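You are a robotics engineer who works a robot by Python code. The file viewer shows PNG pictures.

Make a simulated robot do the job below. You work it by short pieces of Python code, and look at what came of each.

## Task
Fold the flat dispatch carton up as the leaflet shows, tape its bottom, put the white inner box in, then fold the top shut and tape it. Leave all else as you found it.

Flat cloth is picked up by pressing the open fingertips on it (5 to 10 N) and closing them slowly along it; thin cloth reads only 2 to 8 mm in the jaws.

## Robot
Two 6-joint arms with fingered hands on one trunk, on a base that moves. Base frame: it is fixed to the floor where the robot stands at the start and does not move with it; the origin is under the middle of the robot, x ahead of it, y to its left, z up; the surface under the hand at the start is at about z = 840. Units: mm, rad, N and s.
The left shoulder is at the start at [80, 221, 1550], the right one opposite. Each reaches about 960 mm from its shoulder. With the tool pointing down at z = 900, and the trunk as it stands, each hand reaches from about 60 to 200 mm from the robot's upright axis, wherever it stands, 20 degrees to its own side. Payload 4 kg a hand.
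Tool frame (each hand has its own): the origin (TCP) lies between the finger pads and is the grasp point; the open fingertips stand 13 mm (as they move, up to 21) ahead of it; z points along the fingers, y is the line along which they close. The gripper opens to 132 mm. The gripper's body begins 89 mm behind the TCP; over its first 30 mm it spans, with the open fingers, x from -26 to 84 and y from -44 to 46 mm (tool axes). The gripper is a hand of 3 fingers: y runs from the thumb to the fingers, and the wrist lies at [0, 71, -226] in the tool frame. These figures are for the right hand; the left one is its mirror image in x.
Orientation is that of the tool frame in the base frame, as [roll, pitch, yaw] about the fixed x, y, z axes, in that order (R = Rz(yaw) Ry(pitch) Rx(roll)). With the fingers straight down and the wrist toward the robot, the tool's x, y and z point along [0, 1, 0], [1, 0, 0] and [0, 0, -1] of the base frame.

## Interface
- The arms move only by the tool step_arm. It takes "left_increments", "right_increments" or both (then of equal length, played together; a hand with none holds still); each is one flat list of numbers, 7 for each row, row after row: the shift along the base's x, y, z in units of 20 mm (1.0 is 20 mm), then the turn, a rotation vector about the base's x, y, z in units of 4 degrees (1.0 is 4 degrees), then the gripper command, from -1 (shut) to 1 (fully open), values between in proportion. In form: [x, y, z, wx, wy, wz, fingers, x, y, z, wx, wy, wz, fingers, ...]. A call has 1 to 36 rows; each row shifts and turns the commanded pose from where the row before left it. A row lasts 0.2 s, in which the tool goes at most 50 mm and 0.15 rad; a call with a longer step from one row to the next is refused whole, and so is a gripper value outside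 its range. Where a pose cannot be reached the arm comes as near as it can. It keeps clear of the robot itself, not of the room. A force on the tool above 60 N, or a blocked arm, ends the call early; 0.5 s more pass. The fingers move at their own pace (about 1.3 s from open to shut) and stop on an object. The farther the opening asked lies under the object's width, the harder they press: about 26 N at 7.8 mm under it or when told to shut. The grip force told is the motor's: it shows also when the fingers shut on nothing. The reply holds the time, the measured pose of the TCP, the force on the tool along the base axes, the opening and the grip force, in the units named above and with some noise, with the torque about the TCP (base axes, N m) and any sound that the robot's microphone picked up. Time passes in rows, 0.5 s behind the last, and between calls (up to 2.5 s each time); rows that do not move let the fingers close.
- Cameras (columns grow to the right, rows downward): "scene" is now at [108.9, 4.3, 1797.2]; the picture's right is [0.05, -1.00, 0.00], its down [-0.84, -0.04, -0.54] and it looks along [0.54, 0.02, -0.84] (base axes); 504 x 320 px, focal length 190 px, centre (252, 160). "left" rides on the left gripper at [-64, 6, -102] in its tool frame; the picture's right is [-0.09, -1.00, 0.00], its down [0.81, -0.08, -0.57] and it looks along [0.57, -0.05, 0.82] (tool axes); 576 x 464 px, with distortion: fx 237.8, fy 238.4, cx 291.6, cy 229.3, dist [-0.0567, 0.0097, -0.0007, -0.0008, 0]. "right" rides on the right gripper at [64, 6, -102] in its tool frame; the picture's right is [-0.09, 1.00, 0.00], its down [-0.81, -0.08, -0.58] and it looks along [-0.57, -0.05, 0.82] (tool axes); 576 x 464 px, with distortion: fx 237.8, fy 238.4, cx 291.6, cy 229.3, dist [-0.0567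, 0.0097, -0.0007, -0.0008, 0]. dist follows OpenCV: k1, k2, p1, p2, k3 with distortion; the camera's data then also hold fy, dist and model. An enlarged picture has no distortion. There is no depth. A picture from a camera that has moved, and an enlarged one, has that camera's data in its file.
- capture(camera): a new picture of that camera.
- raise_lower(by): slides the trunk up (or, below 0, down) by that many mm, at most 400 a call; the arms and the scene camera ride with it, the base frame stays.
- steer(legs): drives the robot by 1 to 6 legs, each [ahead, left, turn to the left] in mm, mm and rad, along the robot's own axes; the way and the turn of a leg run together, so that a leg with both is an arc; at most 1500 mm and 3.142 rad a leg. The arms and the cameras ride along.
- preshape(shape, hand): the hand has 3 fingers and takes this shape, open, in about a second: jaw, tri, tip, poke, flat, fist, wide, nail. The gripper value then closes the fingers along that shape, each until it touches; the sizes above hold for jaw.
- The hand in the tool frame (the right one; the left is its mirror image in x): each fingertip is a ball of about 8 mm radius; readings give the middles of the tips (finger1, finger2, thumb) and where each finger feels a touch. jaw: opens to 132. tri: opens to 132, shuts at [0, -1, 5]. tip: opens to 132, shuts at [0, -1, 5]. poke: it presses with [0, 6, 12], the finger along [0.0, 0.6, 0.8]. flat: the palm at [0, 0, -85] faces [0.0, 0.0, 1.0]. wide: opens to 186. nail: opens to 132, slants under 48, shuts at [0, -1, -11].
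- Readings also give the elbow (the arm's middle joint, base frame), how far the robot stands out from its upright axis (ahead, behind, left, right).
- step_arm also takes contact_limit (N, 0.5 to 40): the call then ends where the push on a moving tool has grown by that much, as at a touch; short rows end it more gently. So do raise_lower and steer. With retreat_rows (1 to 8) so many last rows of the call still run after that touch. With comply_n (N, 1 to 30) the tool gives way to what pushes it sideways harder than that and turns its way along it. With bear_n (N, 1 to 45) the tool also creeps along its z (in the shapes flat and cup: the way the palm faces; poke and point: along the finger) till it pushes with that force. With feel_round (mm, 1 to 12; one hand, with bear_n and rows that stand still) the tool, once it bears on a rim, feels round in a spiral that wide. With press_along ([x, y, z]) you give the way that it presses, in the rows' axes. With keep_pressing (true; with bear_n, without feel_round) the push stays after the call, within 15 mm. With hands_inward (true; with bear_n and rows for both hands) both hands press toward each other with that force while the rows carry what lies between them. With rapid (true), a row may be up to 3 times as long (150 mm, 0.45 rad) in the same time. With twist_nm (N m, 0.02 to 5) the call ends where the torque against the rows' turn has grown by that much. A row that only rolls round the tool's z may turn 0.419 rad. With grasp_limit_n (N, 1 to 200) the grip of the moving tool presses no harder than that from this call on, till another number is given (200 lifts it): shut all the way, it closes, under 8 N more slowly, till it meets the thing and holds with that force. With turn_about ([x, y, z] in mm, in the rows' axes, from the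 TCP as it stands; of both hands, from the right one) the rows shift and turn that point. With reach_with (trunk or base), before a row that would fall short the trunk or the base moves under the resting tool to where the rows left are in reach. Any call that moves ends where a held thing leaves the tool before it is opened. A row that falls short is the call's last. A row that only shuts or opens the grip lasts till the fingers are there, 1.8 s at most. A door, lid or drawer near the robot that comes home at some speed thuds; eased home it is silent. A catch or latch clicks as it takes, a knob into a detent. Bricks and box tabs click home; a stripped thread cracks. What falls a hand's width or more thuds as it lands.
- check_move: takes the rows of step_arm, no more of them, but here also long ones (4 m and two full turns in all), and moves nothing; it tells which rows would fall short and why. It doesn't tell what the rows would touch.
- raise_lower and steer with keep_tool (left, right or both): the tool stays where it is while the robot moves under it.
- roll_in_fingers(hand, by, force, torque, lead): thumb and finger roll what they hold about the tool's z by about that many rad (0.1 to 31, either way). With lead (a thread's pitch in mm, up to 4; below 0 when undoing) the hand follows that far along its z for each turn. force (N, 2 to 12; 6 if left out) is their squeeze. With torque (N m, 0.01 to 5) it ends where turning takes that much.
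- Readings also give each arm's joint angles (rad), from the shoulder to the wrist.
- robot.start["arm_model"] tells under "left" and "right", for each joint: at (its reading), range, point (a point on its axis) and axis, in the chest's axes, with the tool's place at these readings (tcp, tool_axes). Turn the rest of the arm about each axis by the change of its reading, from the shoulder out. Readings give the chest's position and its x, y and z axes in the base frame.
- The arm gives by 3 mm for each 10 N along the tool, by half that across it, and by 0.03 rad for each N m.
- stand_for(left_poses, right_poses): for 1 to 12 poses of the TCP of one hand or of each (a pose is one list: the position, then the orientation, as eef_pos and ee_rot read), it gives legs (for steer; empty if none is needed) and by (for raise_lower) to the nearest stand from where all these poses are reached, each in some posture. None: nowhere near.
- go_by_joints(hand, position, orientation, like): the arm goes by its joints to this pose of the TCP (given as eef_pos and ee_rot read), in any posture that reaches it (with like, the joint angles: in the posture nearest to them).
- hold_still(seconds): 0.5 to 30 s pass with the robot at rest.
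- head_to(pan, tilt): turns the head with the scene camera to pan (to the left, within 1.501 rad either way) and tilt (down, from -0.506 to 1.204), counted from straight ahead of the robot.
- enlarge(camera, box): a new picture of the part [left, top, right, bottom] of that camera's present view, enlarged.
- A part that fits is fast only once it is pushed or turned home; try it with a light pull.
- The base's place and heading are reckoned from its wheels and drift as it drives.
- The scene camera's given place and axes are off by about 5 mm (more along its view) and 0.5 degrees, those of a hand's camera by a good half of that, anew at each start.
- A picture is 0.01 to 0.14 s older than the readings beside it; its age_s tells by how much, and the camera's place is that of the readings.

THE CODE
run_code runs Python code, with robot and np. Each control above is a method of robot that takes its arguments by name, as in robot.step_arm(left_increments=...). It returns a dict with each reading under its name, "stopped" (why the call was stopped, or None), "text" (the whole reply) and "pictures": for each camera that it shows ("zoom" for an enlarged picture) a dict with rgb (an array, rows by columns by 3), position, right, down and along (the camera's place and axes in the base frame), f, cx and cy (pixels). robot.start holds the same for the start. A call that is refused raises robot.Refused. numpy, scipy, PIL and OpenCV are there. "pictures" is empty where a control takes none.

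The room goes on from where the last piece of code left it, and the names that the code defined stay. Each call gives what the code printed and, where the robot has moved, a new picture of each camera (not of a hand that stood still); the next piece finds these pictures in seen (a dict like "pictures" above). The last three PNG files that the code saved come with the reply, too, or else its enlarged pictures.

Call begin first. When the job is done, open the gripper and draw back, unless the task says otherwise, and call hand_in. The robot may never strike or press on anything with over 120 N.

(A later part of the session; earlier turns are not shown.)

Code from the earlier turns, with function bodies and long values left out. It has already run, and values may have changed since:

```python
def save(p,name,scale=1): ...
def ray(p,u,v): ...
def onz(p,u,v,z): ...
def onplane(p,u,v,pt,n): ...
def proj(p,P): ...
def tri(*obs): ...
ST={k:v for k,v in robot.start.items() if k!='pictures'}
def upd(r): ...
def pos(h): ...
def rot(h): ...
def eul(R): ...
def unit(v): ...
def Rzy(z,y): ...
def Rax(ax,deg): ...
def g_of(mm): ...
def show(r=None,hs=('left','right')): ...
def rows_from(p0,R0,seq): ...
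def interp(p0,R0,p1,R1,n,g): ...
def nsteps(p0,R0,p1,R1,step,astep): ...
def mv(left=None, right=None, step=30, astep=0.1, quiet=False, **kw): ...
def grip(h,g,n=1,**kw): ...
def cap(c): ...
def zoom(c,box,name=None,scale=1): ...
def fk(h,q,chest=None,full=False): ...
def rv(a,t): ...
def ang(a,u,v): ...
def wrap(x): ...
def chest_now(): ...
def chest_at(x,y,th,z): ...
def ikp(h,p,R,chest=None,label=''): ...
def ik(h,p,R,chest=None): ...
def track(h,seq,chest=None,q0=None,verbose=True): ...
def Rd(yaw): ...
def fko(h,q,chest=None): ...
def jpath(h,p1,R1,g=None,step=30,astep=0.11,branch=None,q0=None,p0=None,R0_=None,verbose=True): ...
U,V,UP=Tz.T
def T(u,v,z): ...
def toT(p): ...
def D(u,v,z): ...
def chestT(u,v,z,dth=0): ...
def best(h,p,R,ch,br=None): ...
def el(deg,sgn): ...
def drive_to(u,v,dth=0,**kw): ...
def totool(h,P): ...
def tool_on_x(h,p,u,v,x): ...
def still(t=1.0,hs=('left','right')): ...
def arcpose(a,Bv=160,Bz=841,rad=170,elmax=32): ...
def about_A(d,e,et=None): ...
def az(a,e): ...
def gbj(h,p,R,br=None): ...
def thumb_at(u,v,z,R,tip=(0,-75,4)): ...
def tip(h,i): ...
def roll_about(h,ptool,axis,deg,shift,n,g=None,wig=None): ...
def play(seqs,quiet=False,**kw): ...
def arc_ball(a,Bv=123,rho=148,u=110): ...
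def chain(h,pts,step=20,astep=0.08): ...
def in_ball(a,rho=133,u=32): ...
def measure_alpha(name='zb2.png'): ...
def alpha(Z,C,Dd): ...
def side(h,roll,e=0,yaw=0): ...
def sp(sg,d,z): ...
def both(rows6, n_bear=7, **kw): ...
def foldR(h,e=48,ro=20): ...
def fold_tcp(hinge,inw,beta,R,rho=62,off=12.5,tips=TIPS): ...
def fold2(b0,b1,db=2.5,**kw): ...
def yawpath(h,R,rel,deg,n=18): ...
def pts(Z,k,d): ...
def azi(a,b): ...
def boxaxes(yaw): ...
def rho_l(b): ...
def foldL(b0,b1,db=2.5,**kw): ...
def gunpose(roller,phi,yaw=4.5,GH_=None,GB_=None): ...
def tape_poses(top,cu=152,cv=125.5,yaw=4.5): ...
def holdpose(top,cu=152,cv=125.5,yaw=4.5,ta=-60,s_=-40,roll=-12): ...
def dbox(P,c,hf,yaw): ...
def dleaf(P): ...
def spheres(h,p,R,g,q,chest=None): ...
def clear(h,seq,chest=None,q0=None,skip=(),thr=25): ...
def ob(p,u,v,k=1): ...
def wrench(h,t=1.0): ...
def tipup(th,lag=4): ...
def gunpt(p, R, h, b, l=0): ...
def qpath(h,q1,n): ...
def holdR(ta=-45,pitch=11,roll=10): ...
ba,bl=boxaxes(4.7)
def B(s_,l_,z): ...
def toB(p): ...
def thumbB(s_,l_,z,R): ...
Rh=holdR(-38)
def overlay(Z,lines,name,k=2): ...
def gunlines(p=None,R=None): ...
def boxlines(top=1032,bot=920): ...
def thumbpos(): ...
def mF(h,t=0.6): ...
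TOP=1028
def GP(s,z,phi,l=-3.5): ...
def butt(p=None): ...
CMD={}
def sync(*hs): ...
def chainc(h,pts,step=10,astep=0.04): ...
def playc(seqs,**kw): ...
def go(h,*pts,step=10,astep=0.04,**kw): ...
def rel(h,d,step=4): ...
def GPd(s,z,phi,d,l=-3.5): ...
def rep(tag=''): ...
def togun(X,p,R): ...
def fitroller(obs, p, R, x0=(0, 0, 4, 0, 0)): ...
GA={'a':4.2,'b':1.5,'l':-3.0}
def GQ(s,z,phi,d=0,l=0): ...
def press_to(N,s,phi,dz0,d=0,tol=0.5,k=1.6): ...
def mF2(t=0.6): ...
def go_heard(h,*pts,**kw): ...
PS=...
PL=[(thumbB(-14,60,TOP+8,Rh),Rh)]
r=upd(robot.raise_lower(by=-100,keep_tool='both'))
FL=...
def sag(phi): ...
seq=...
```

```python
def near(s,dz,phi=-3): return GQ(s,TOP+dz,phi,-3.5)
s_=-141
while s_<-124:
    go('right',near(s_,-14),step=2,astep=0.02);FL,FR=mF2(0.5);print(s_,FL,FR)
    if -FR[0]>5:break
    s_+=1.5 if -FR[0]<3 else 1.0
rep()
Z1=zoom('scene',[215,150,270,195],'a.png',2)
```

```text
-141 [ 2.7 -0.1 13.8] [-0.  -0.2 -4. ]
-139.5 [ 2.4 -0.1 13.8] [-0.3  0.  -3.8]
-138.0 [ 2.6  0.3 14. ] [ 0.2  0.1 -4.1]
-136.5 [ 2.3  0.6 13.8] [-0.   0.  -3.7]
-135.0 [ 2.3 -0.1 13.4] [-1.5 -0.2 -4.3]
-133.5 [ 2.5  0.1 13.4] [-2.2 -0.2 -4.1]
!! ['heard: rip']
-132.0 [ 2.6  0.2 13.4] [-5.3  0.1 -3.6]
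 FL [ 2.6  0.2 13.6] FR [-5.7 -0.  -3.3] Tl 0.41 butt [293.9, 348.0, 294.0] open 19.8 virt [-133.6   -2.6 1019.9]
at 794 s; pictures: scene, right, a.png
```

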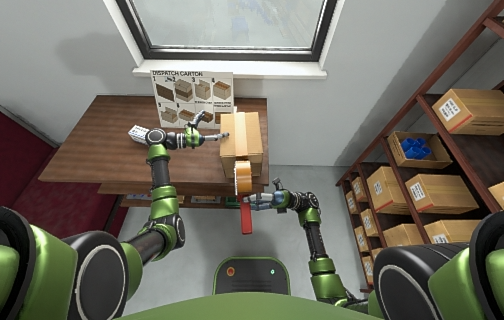

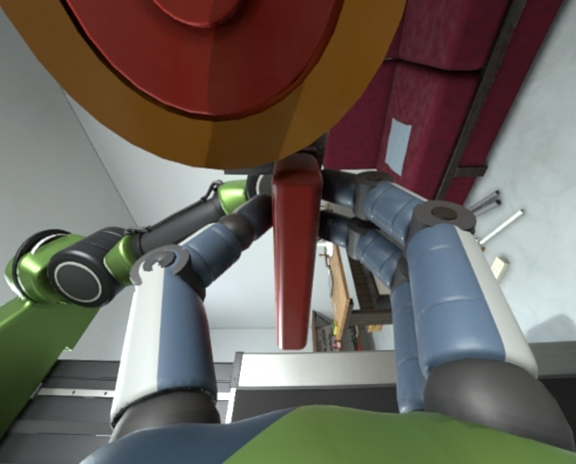

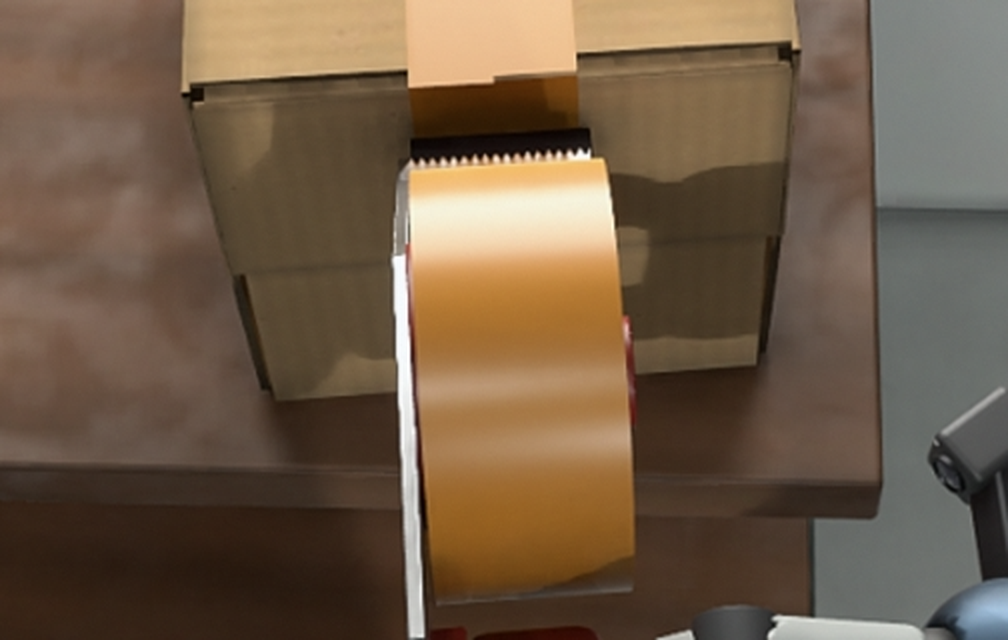

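```python
print([toB(onplane(Z1,u/2,v/2,B(-121.5,0,0),ba)) for u,v in ((495,135),(495,85),(233,274),(780,236))])
for dz in (-22,-30,-38):
    go('right',near(s_,dz),step=2,astep=0.02);FL,FR=mF2(0.6);print(dz,s_,FL,FR)
    while -FR[0]<4.8 and s_<-126:
        s_+=0.8;go('right',near(s_,dz),step=2,astep=0.02);FL,FR=mF2(0.6);print(dz,s_,FL,FR)
rep()
Z1=zoom('scene',[215,150,270,195],'a.png',2)
```

```text
[array([-121.5,   -0.4,  997.2]), array([-121.5,   -1.6, 1023.2]), array([-121.5,   84.4,  927.6]), array([-121.5,  -86.9,  928.6])]
!! ['heard: rip']
-22 -132.0 [ 2.8  0.3 13.2] [-6.2  0.3 -3.5]
-30 -132.0 [ 3.1  0.2 13.6] [-4.9  0.4 -3.8]
-38 -132.0 [ 2.6  0.7 13.7] [-3.8  0.2 -4. ]
-38 -131.2 [ 2.8 -0.3 13.2] [-4.8 -0.1 -3.4]
 FL [ 2.7 -0.1 13.5] FR [-4.9 -0.4 -3.7] Tl 0.42 butt [292.6, 348.0, 293.6] open 20.1 virt [-133.3   -2.4  994.5]
at 801 s; pictures: scene, right, a.png
```

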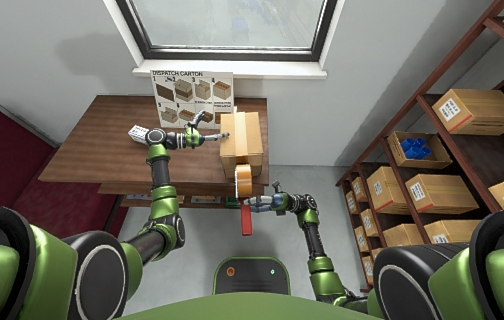

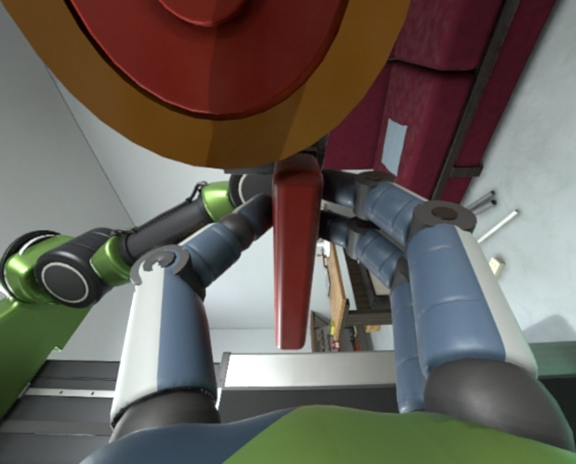

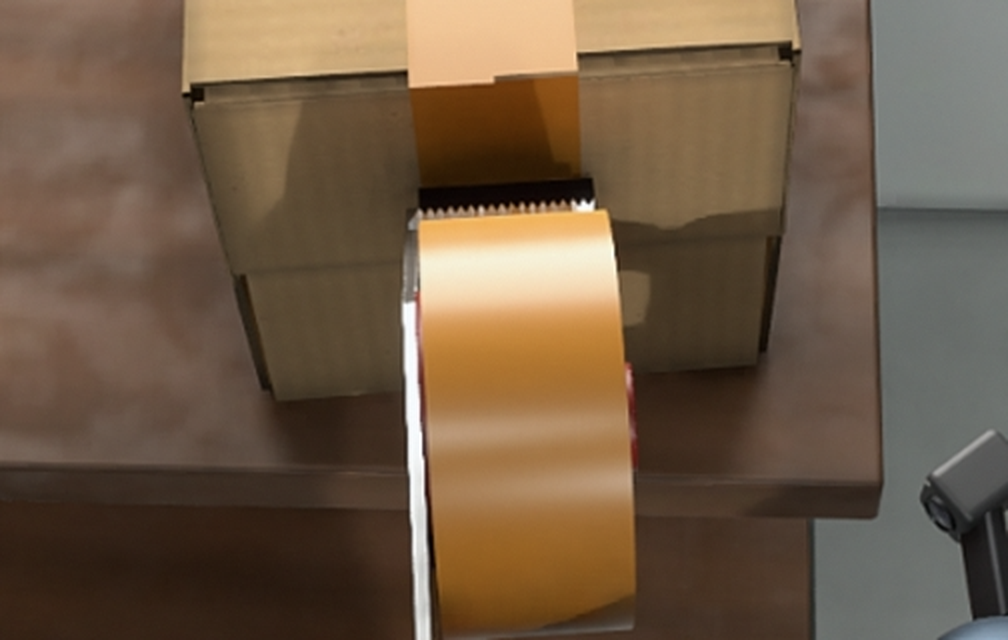

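```python
go('right',near(-138,-38),step=2,astep=0.02)
for phi,s_ in ((15,-138),(30,-138),(40,-137),(48,-137),(55,-138)):
    go('right',GQ(s_,TOP-46,phi,sag(phi)),step=6,astep=0.04);rep(phi)
Z1=zoom('scene',[215,135,275,185],'a.png',2)
```

```text
15 FL [ 2.3  0.1 14. ] FR [ 0.1  0.1 -3.8] Tl 0.30 butt [293.1, 345.0, 296.1] open 20.0 virt [-135.5   -1.3  992. ]
30 FL [ 2.1  0.9 14.2] FR [ 0.2  0.8 -4.3] Tl 0.30 butt [290.4, 346.0, 294.8] open 20.0 virt [-134.    -2.   989.7]
40 FL [ 1.9  0.5 14.1] FR [-0.2 -0.  -3.9] Tl 0.27 butt [287.5, 346.0, 294.5] open 20.0 virt [-132.5   -2.4  988.2]
48 FL [ 2.   0.7 14.1] FR [-0.  -0.  -4.3] Tl 0.26 butt [288.8, 346.0, 293.8] open 20.0 virt [-133.6   -0.8  987. ]
55 FL [ 2.2  0.5 14.3] FR [-0.3 -0.4 -4.3] Tl 0.26 butt [289.6, 346.0, 292.4] open 20.0 virt [-133.4   -2.7  985.3]
at 815 s; pictures: scene, right, a.png
```

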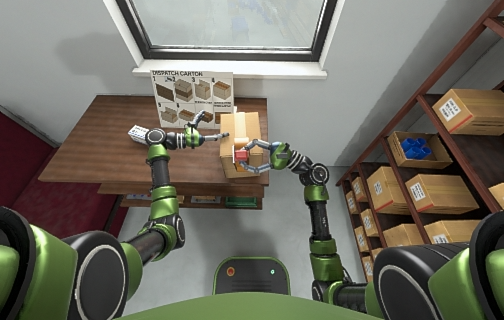

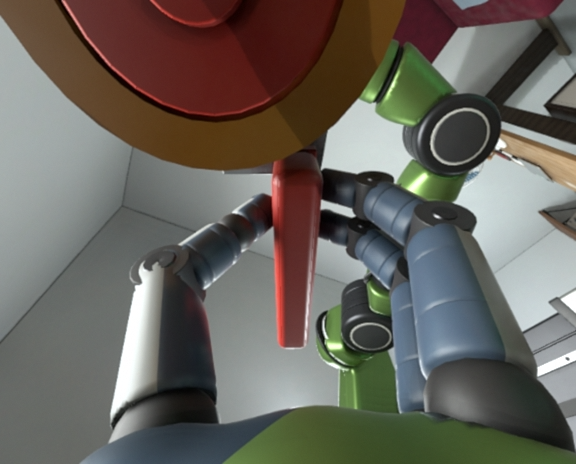

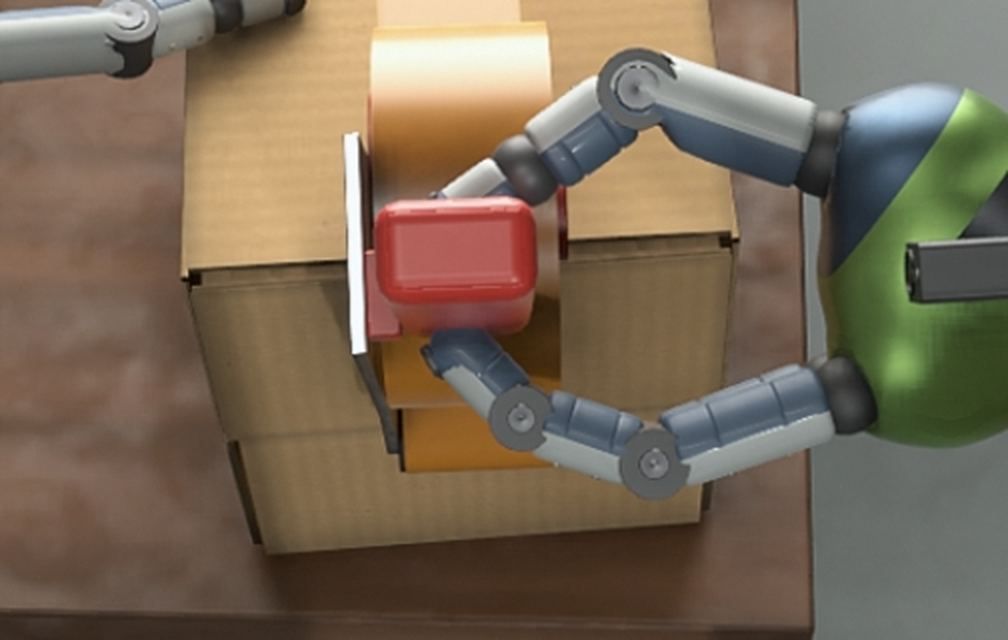

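```python
GA['a']=-1.9
def sag(phi): return -5.0*np.cos(np.radians(phi))
for s_,d in ((-146,0),(-141,0),(-138,0),(-138,-2),(-138,-4)):
    go('right',GQ(s_,TOP-48,57,sag(57)+d),step=3,astep=0.03);rep((s_,d))
Z1=zoom('scene',[215,135,275,185],'a.png',2)
```

```text
(-146, 0) FL [ 1.9  0.5 13.6] FR [-0.1 -0.2 -3.6] Tl 0.26 butt [289.4, 346.0, 292.8] open 20.1 virt [-129.9   -2.3  990.8]
(-141, 0) FL [ 2.2  0.  13.8] FR [ 0.3 -0.4 -4.2] Tl 0.23 butt [289.4, 346.0, 292.7] open 20.1 virt [-123.3   -1.3  990.4]
(-138, 0) FL [ 2.   0.2 14. ] FR [-0.2 -0.2 -4.3] Tl 0.27 butt [288.4, 346.0, 292.5] open 20.1 virt [-121.1   -2.8  989.1]
(-138, -2) FL [ 2.4  0.6 13.6] FR [-1.2 -0.2 -4.1] Tl 0.42 butt [284.2, 345.0, 291.7] open 20.1 virt [-116.2   -2.9  994.2]
!! ['heard: snap']
(-138, -4) FL [ 2.6 -0.3 13.7] FR [-2.5 -0.6 -4. ] Tl 0.50 butt [280.1, 345.0, 290.8] open 19.9 virt [-110.2   -2.2  995.6]
at 823 s; pictures: scene, right, a.png
```

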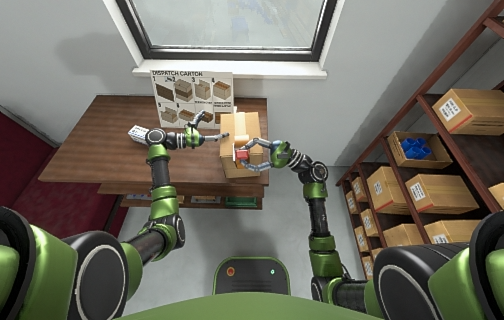

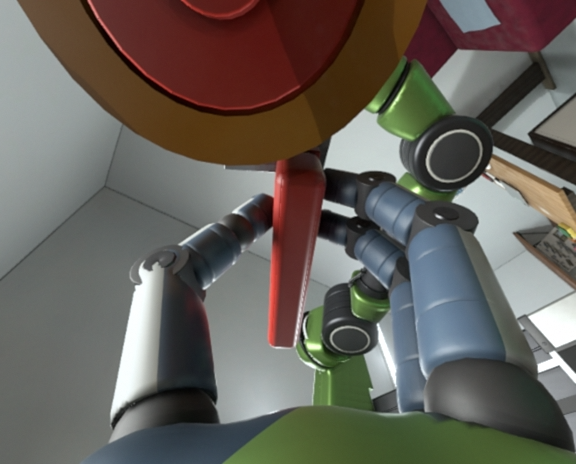

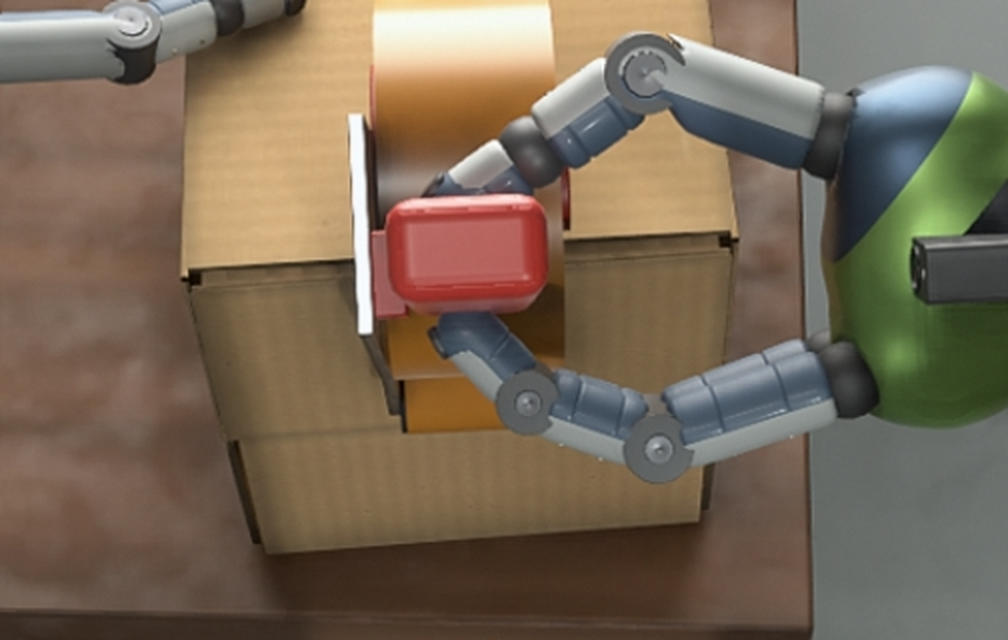

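```python
go('right',GQ(-140,TOP-48,57,sag(57)+1),GQ(-165,TOP-40,60,sag(60)),GQ(-170,TOP+40,78,sag(78)),GQ(-130,TOP+70,82,sag(82),-70),step=10,astep=0.04);rep('away')
Z1=zoom('scene',[210,105,280,185],'a.png',2)
Z1=zoom('scene',[218,148,268,182],'b.png',2)
```

```text
away FL [ 1.5  0.4 14.1] FR [-0.2  0.2 -4.4] Tl 0.14 butt [291.1, 345.0, 296.1] open 19.9 virt [-115.1  -73.2 1097.4]
at 829 s; pictures: scene, right, a.png, b.png
```

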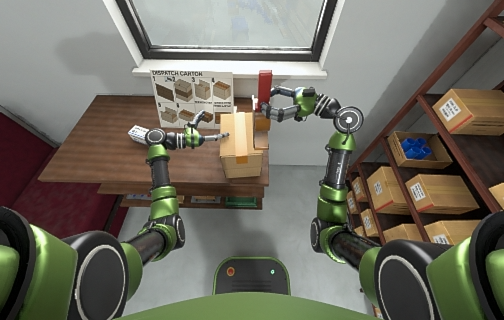

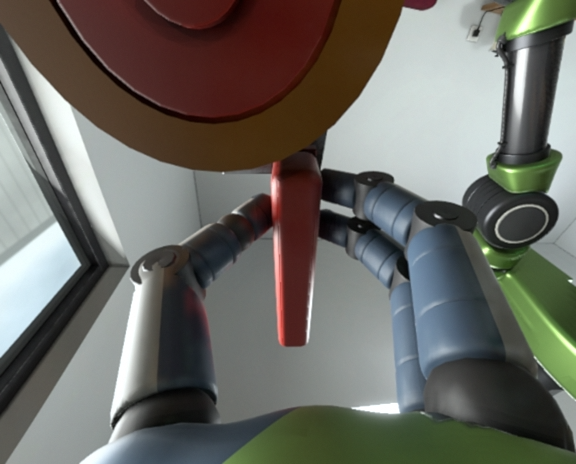

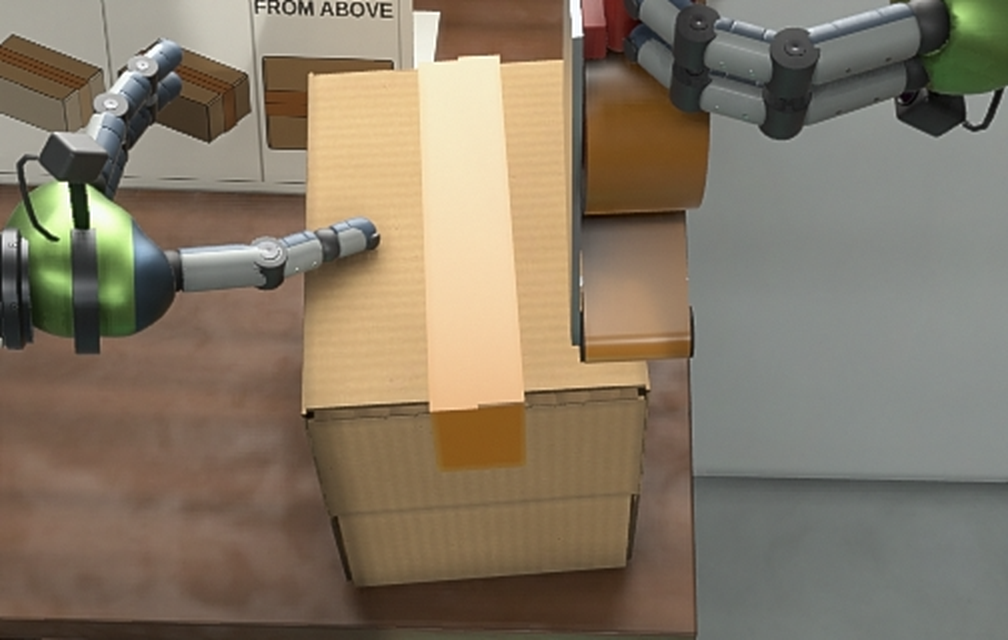

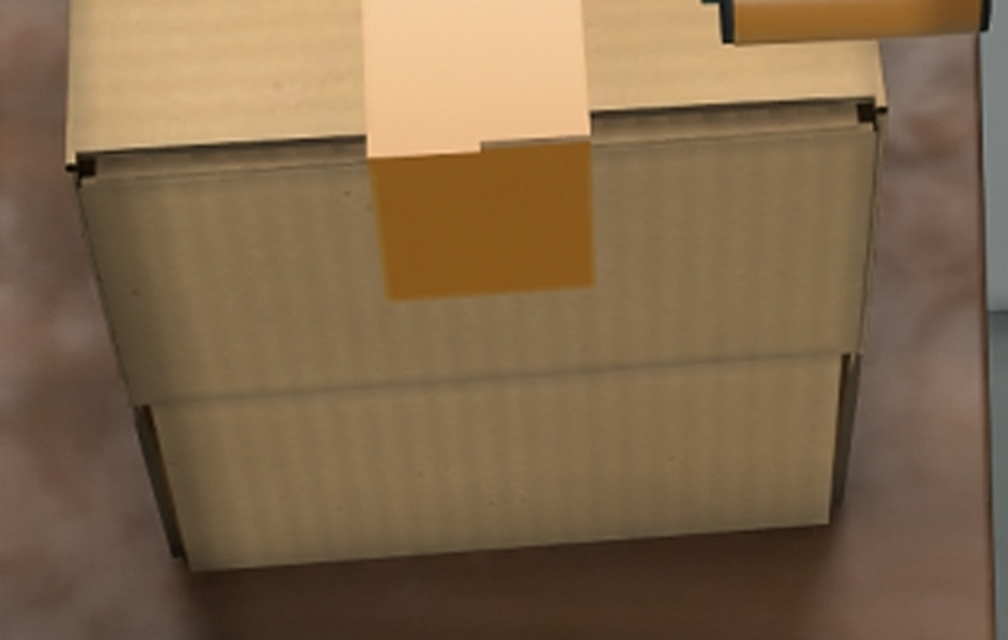

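```python
go('left',(thumbB(-14,60,1046,Rh),Rh),step=3)
go('right',GQ(-60,TOP+60,80,sag(80),0),step=15)
r=upd(robot.steer(legs=[[90,0,0]],keep_tool='both'));show(r);print(ST['robot x, y, heading']);sync()
seq=chainc('right',[GQ(150,TOP+45,76,sag(76),0)],step=15)
clear('right',seq+chainc('right',[GQ(150,TOP-40,70,0)],step=300,astep=1),skip=('carton',))
playc({'right':seq,'left':chainc('left',[(thumbB(20,60,1046,Rh),Rh)],step=5)});rep()
Z1=zoom('scene',[205,95,285,175],'a.png',2)
Z2=zoom('left',[200,20,440,220],'b.png',2)
```

```text
left p [ 760.2  -99.3 1059.5] z [0.83, -0.54, -0.15] y [0.56, 0.8, 0.21] F [0.2, 1.1, -0.1] T [0.0, 0.01, -0.01] open 131.9 gf 0.2 q [0.36, 0.06, 0.0, 1.83, 1.38, -1.8, 0.22]
right p [ 684.7 -233.  1278.2] z [-0.17, 0.99, -0.01] y [-0.96, -0.16, -0.22] F [0.7, 0.0, -4.1] T [-0.05, 0.13, -0.01] open 19.6 gf 26.0 q [-0.09, 0.17, 0.0, 2.21, -2.02, 1.0, 0.71]
right_touch: [[12.4, 9.1, 4.3], [-11.1, 8.2, 3.9], [-1.0, -13.3, 3.4]]
[195.8, -316.2, 0.087]
right clearance ok
 FL [ 0.2  0.2 -0.4] FR [ 0.1 -0.  -4.3] Tl 0.14 butt [291.5, 347.0, 294.9] open 19.6 virt [ 164.8   -1.5 1075.4]
at 840 s; pictures: scene, right, left, a.png, b.png
```

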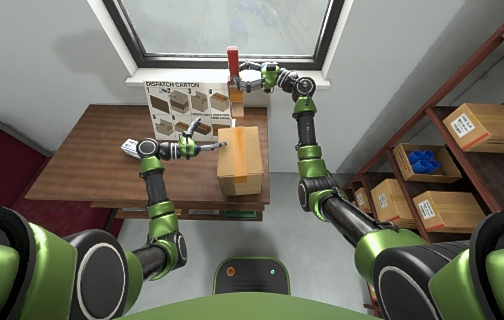

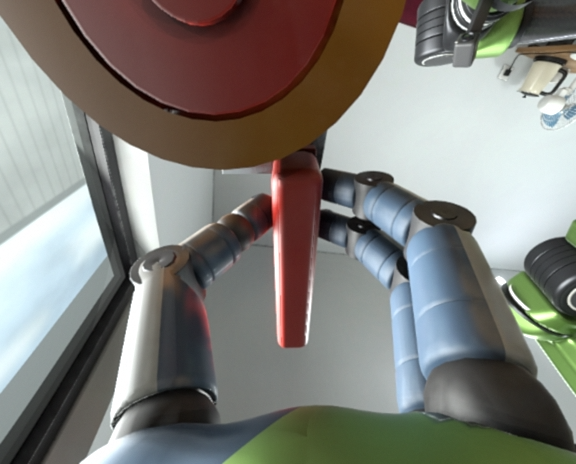

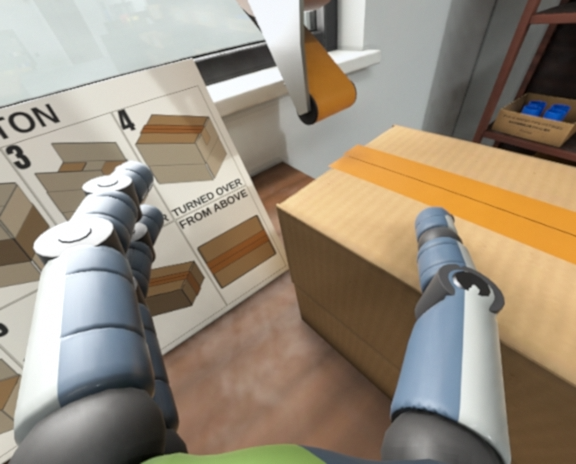

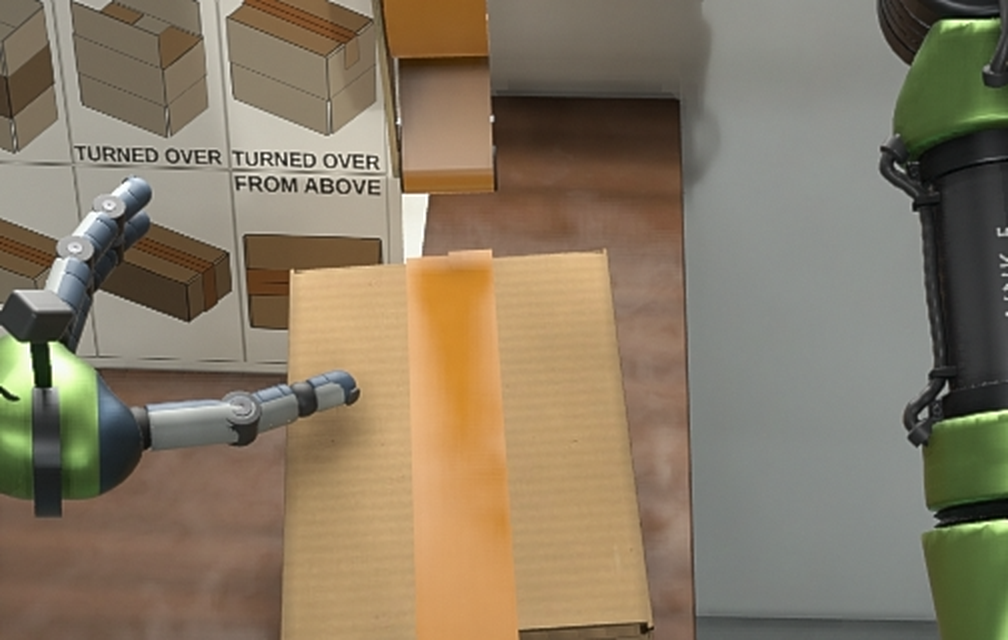

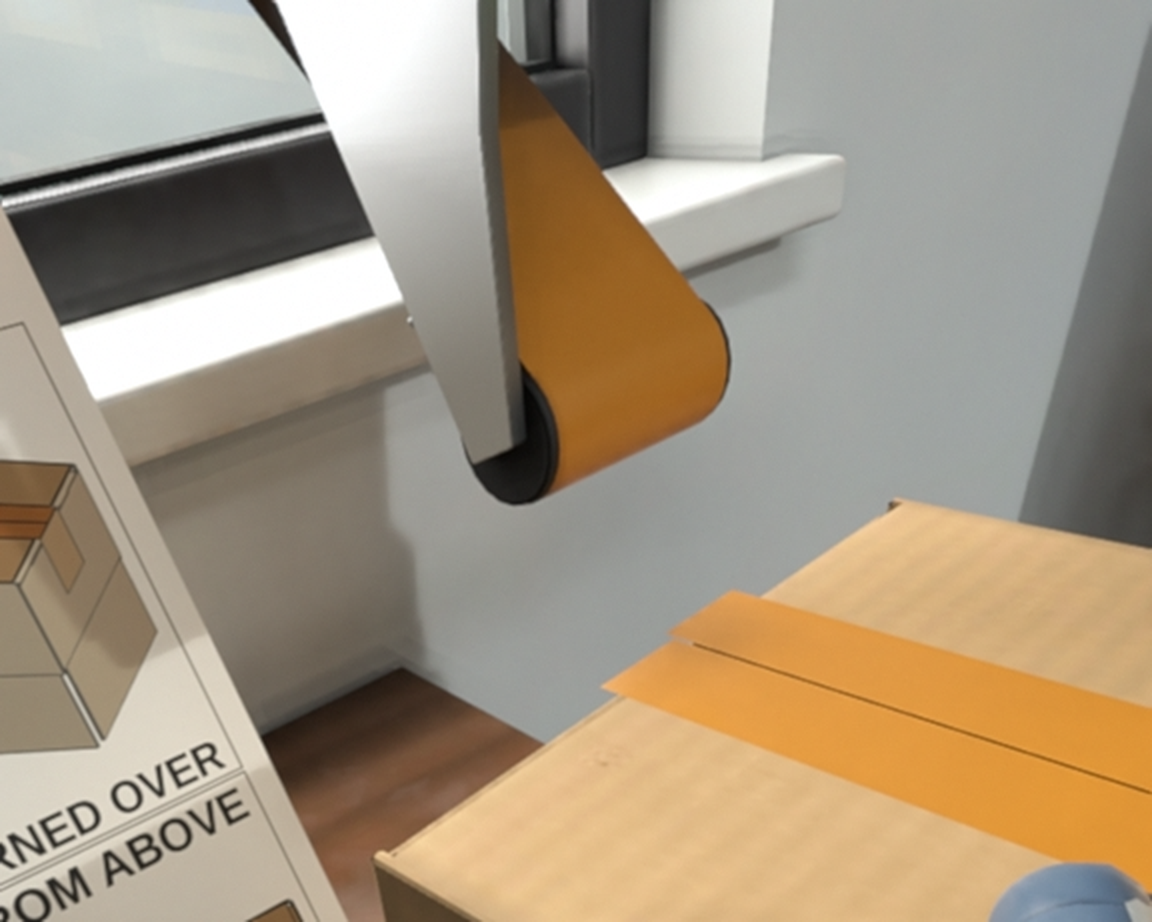

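```python
for n,a_,b_ in (('tapeL bottom',(404,193),(556,488)),('tapeR bottom',(494,190),(718,405)),('R far corner',(606,251),(897,500)),('L far corner',(291,271),(376,853)),('tape far L',(407,259),(603,686)),('tape far R',(492,250),(733,590))):
    X,e=tri(ob(Z1,*a_,2),ob(Z2,*b_,2));print(n,toB(X),e)
go('left',(thumbB(20,60,1036,Rh),Rh),step=4)
for k in range(8):
    FL,FR=mF2();
    if FL[2]>11:break
    rel('left',-UP*1.5)
print(FL,thumbpos())
go('right',GQ(152,TOP-36,72,sag(72)),step=10);rep()
Z2=zoom('left',[160,40,400,240],'b.png',2)
```

```text
tapeL bottom [ 135.3   20.4 1065.8] [1.3 1.3]
tapeR bottom [ 132.8  -27.8 1067. ] [1.6 1.6]
R far corner [ 118.9  -88.  1029.8] [1.8 1.8]
L far corner [ 122.1   86.4 1024.9] [1.5 1.5]
tape far L [ 122.5   22.1 1028.5] [1.5 1.5]
tape far R [ 123.8  -25.1 1030.2] [1.5 1.5]
[-0.3  0.3 14. ] [  18.6   60.3 1035.5]
 FL [ 1.   0.2 14.7] FR [ 0.4  0.3 -3.9] Tl 0.20 butt [290.3, 347.0, 294.5] open 19.6 virt [166.9  -3.1 995.2]
at 851 s; pictures: scene, right, left, b.png
```

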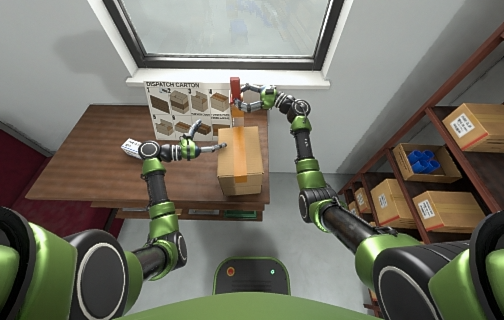

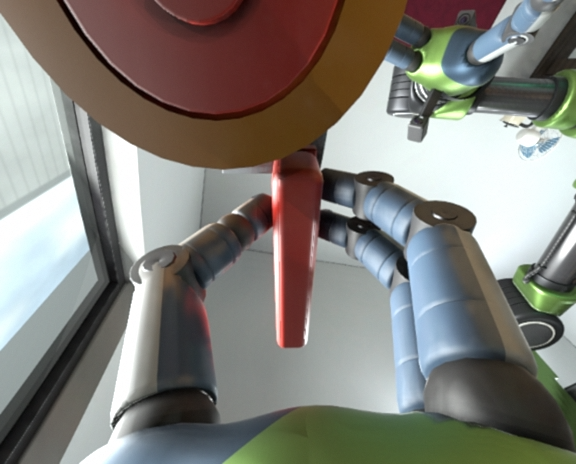

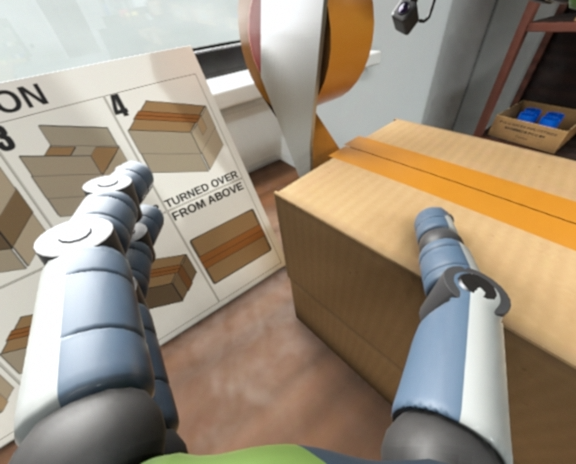

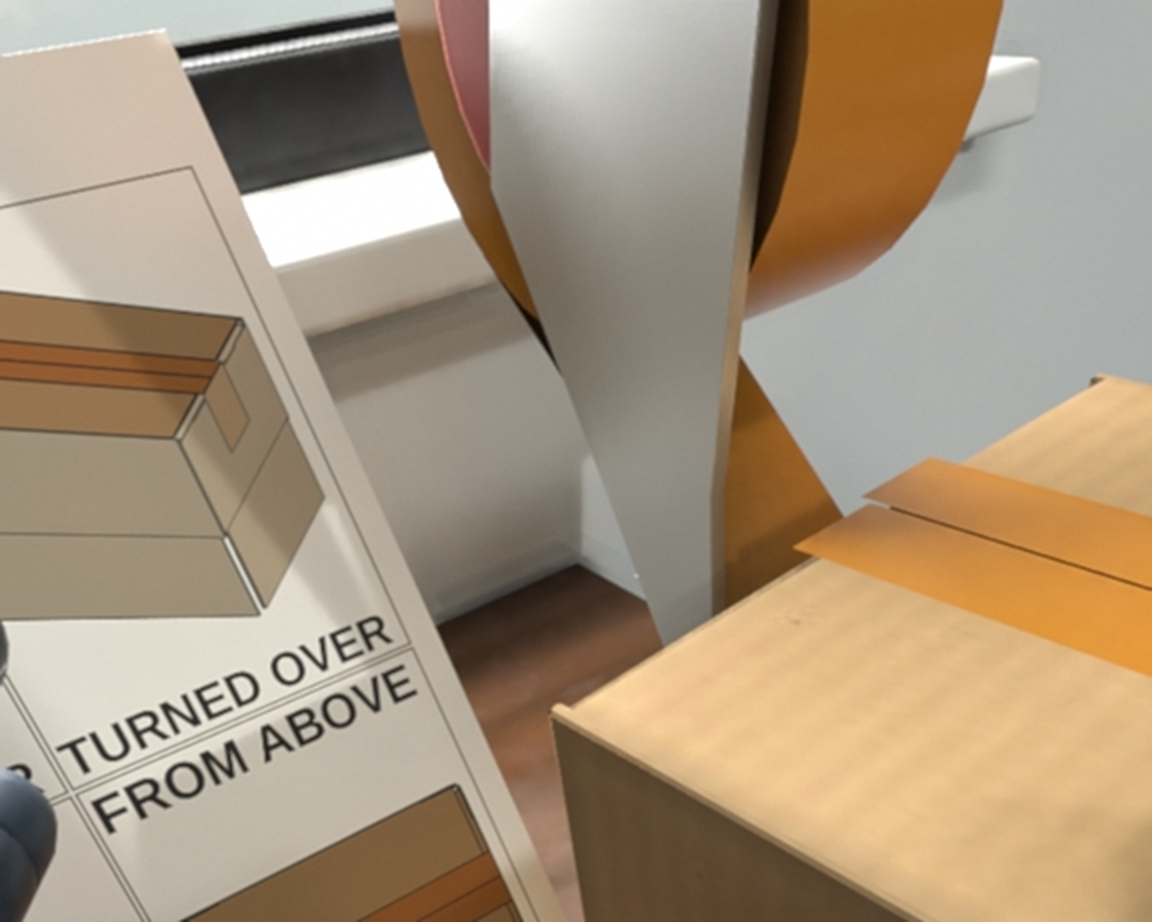

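```python
GA['l']=0.5
for d in (-2,4,9,13,16):
    hd=go_heard('right',GQ(144,TOP-39,68,d),step=4,astep=0.05);rep(d)
    if hd:break
Z2=zoom('left',[230,90,390,220],'b.png',2)
```

```text
-2 FL [ 0.6  0.  14.4] FR [-0.2  0.5 -4.5] Tl 0.17 butt [289.1, 347.0, 293.4] open 19.6 virt [159.2   0.4 993.6]
4 FL [ 0.2 -0.2 14. ] FR [ 1.3 -0.  -4. ] Tl -0.09 butt [298.1, 347.0, 295.0] open 19.4 virt [143.3  -0.1 988.3]
9 FL [ 0.3  0.2 14.7] FR [ 2.7  0.4 -3.8] Tl -0.29 butt [308.4, 347.0, 297.1] open 19.5 virt [128.9  -0.2 987.3]
13 FL [ 0.2  0.1 14.3] FR [ 3.3  0.1 -3.2] Tl -0.39 butt [317.8, 346.0, 299.6] open 19.6 virt [116.8  -0.7 986.3]
16 FL [ 0.3  0.2 15. ] FR [ 3.7  0.1 -2.8] Tl -0.51 butt [323.5, 344.0, 300.6] open 19.7 virt [106.7   0.6 985.8]
at 861 s; pictures: scene, right, b.png
```

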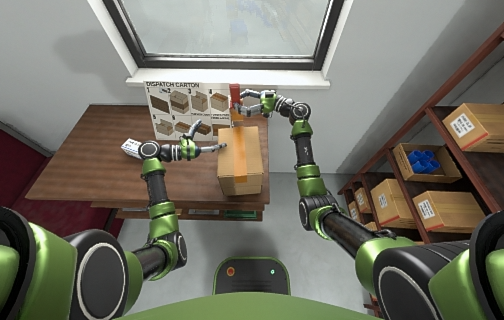

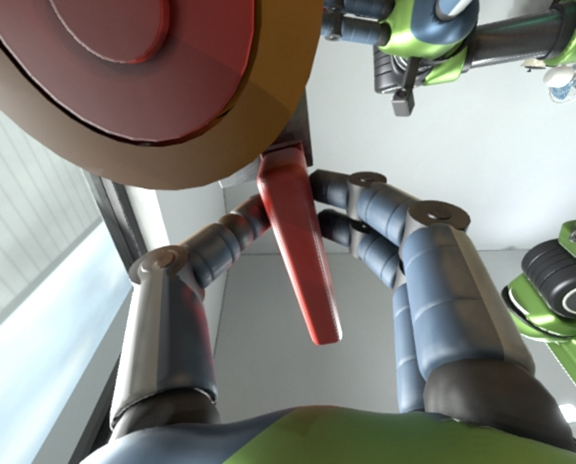

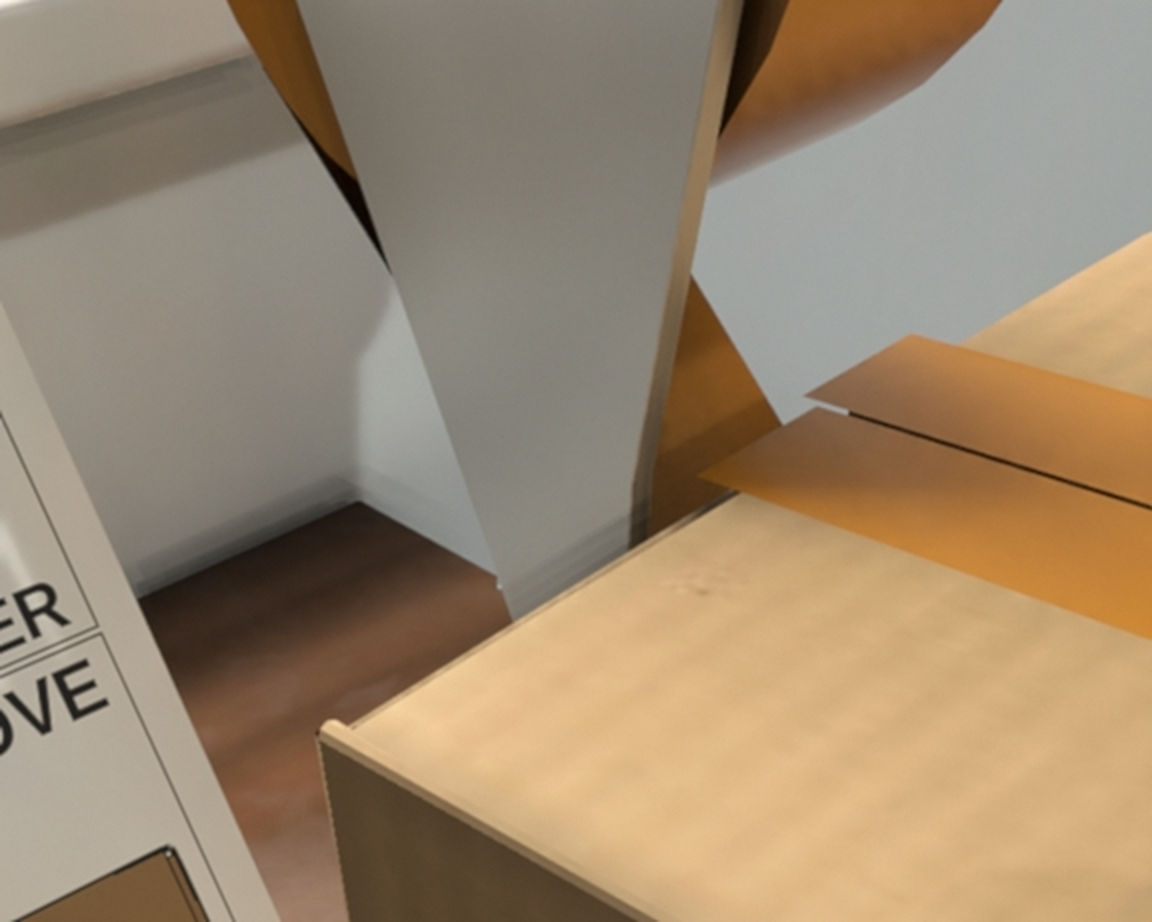

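```python
for phi,d in ((71,16),(72,19),(72,22)):
    hd=go_heard('right',GQ(144,TOP-39,phi,d),step=6,astep=0.06);rep((phi,d))
    if hd:break
Z2=zoom('left',[230,90,390,220],'b.png',2)
```

```text
(71, 16) FL [ 0.3  0.3 14.6] FR [ 3.3 -0.4 -4.5] Tl -0.50 butt [324.0, 345.0, 300.9] open 19.7 virt [106.5  -0.3 988.1]
(72, 19) FL [ 0.1  0.1 14.8] FR [ 3.6  0.5 -4.1] Tl -0.56 butt [329.4, 343.0, 301.6] open 20.4 virt [ 96.6   0.3 989.6]
!! ['heard: rip']
(72, 22) FL [-0.   0.2 15. ] FR [ 4.2  0.3 -3.8] Tl -0.63 butt [334.8, 342.0, 302.8] open 20.2 virt [ 88.4   1.3 990.5]
at 866 s; pictures: scene, right, b.png
```

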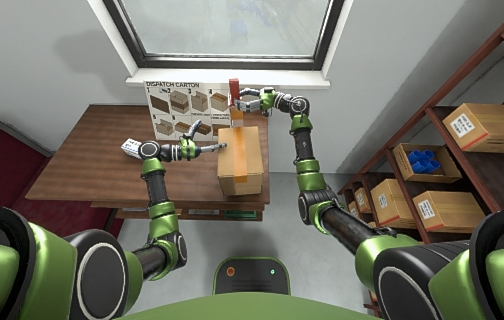

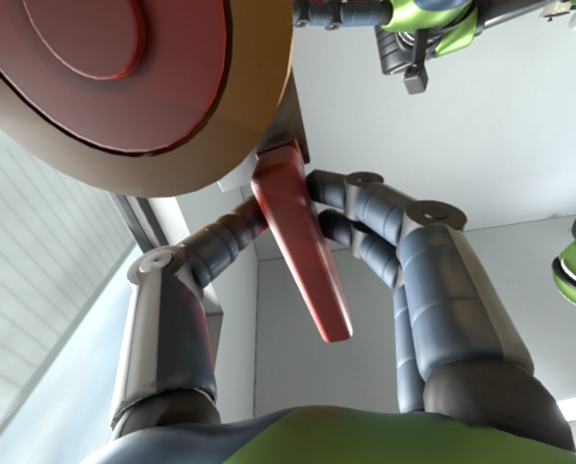

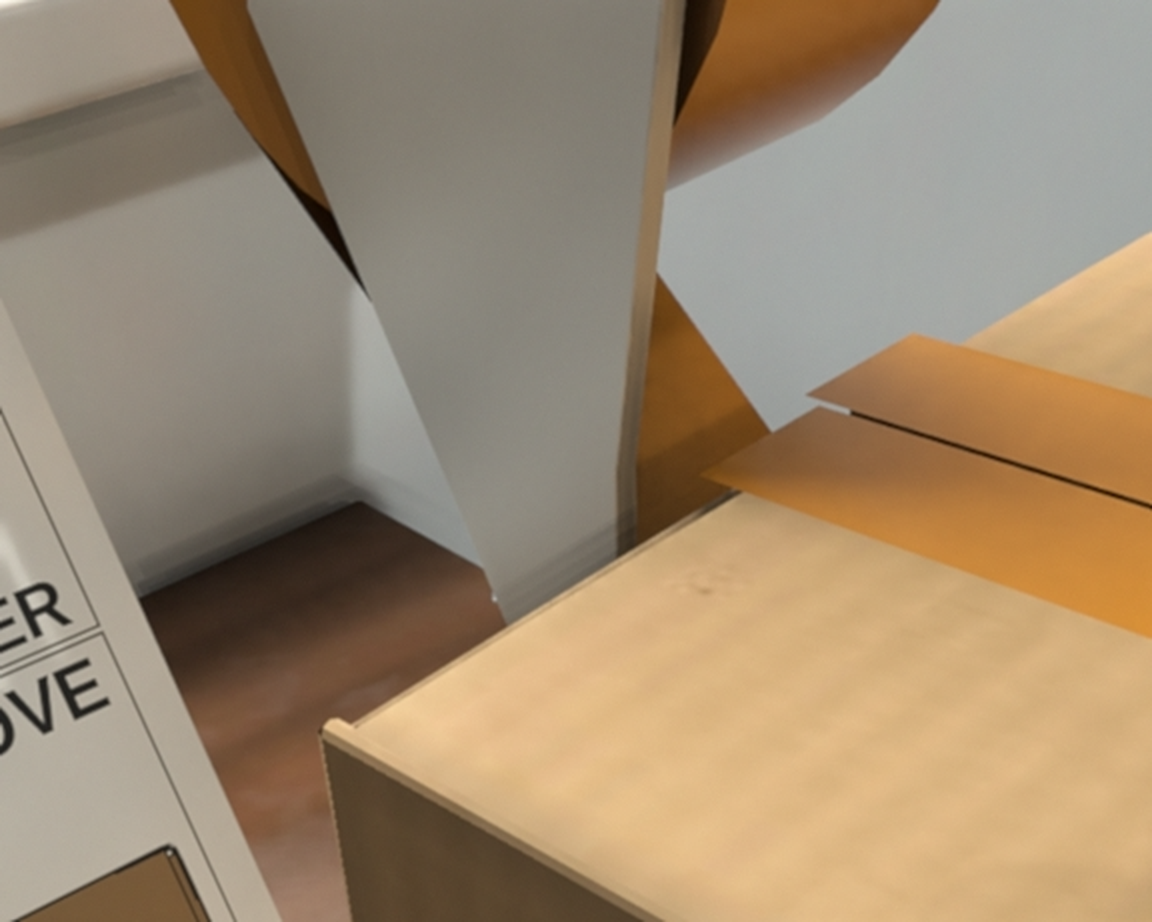

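```python
for dz,d in ((-28,22.5),(-18,23),(-11,23)):
    hd=go_heard('right',GQ(144,TOP+dz,71,d),step=3,astep=0.06);rep((dz,d))
Z2=zoom('left',[230,90,390,220],'b.png',2)
```

```text
!! ['heard: rip']
(-28, 22.5) FL [ 0.3 -0.  14.9] FR [ 4.2 -0.1 -4.5] Tl -0.59 butt [336.7, 343.0, 303.4] open 20.2 virt [ 86.    0.2 998.8]
(-18, 23) FL [-0.2  0.  14.7] FR [ 4.  -0.3 -4.6] Tl -0.60 butt [337.3, 344.0, 304.6] open 20.3 virt [  85.9    0.5 1010.1]
!! ['heard: rip']
(-11, 23) FL [-0.5 -0.7 14.7] FR [ 4.1  0.3 -4.4] Tl -0.66 butt [337.7, 345.0, 304.3] open 20.3 virt [  85.4   -0.8 1018.8]
at 871 s; pictures: scene, right, b.png
```

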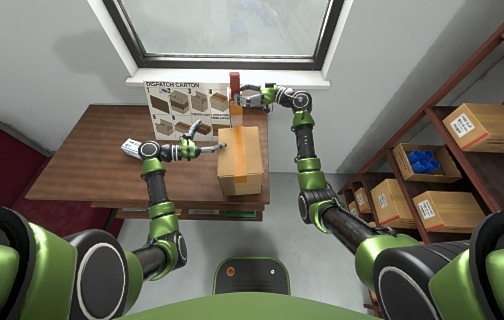

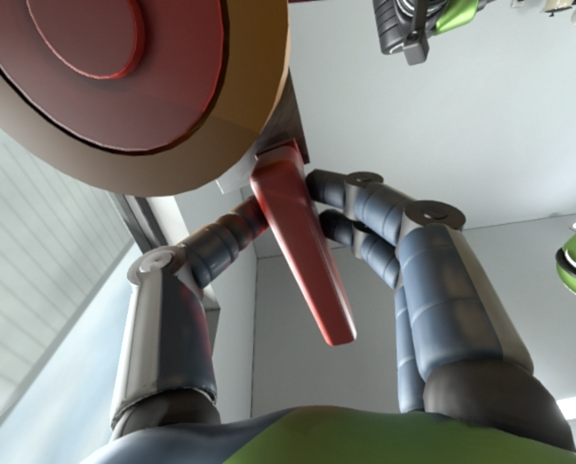

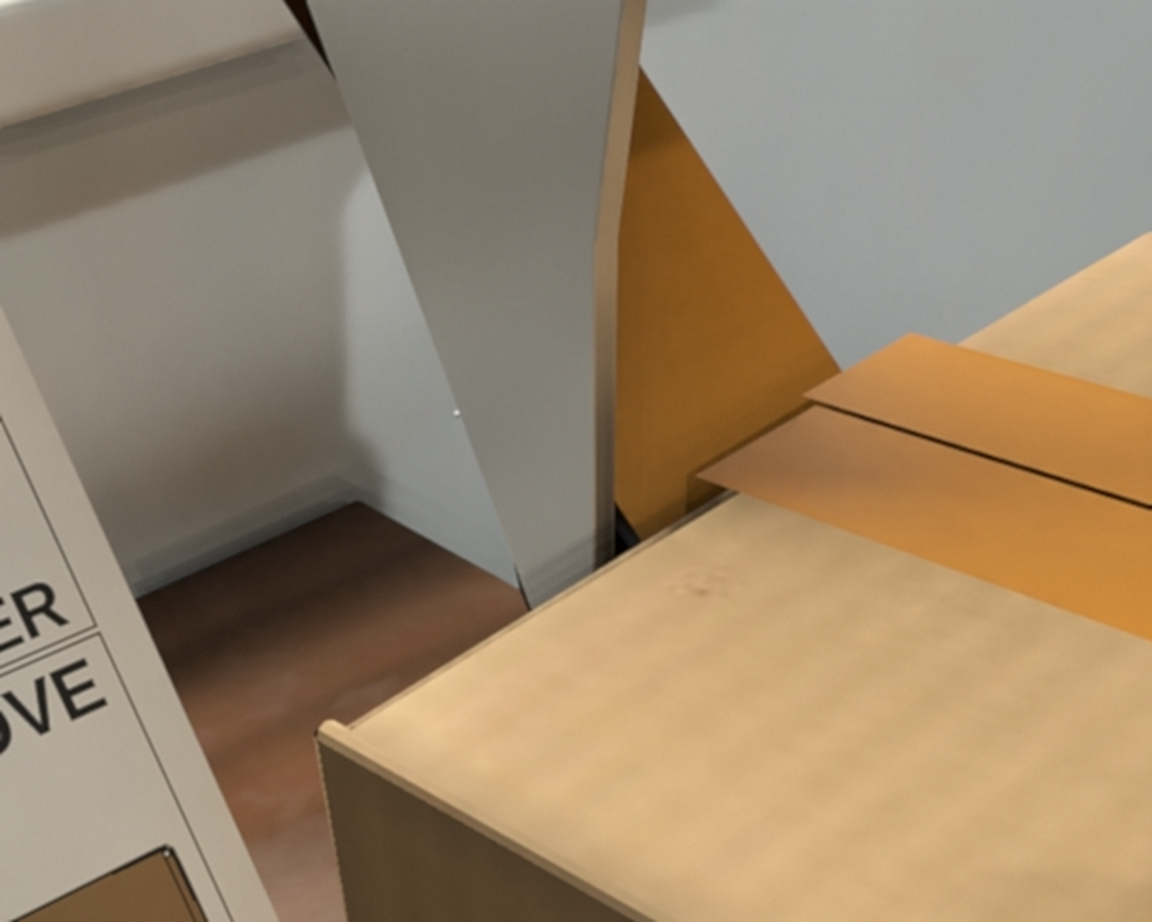

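```python
go('right',GQ(144,TOP-10,71,6),step=6,astep=0.05);rep('eased')
go('right',GQ(146,TOP+5,71,4),GQ(142,TOP+24,68,4),step=4,astep=0.05);rep('up')
Z1=zoom('scene',[205,95,285,175],'a.png',2)
Z2=zoom('left',[220,50,420,220],'b.png',2)
```

```text
eased FL [ 0.5 -0.5 14.4] FR [-0.   0.  -4.1] Tl 0.20 butt [312.5, 353.0, 303.8] open 20.9 virt [ 134.9    0.5 1016.9]
up FL [ 0.6 -0.1 14.4] FR [-0.1  0.1 -4.5] Tl 0.21 butt [310.4, 351.0, 302.5] open 20.9 virt [ 138.8    0.3 1052.9]
at 878 s; pictures: scene, right, a.png, b.png
```

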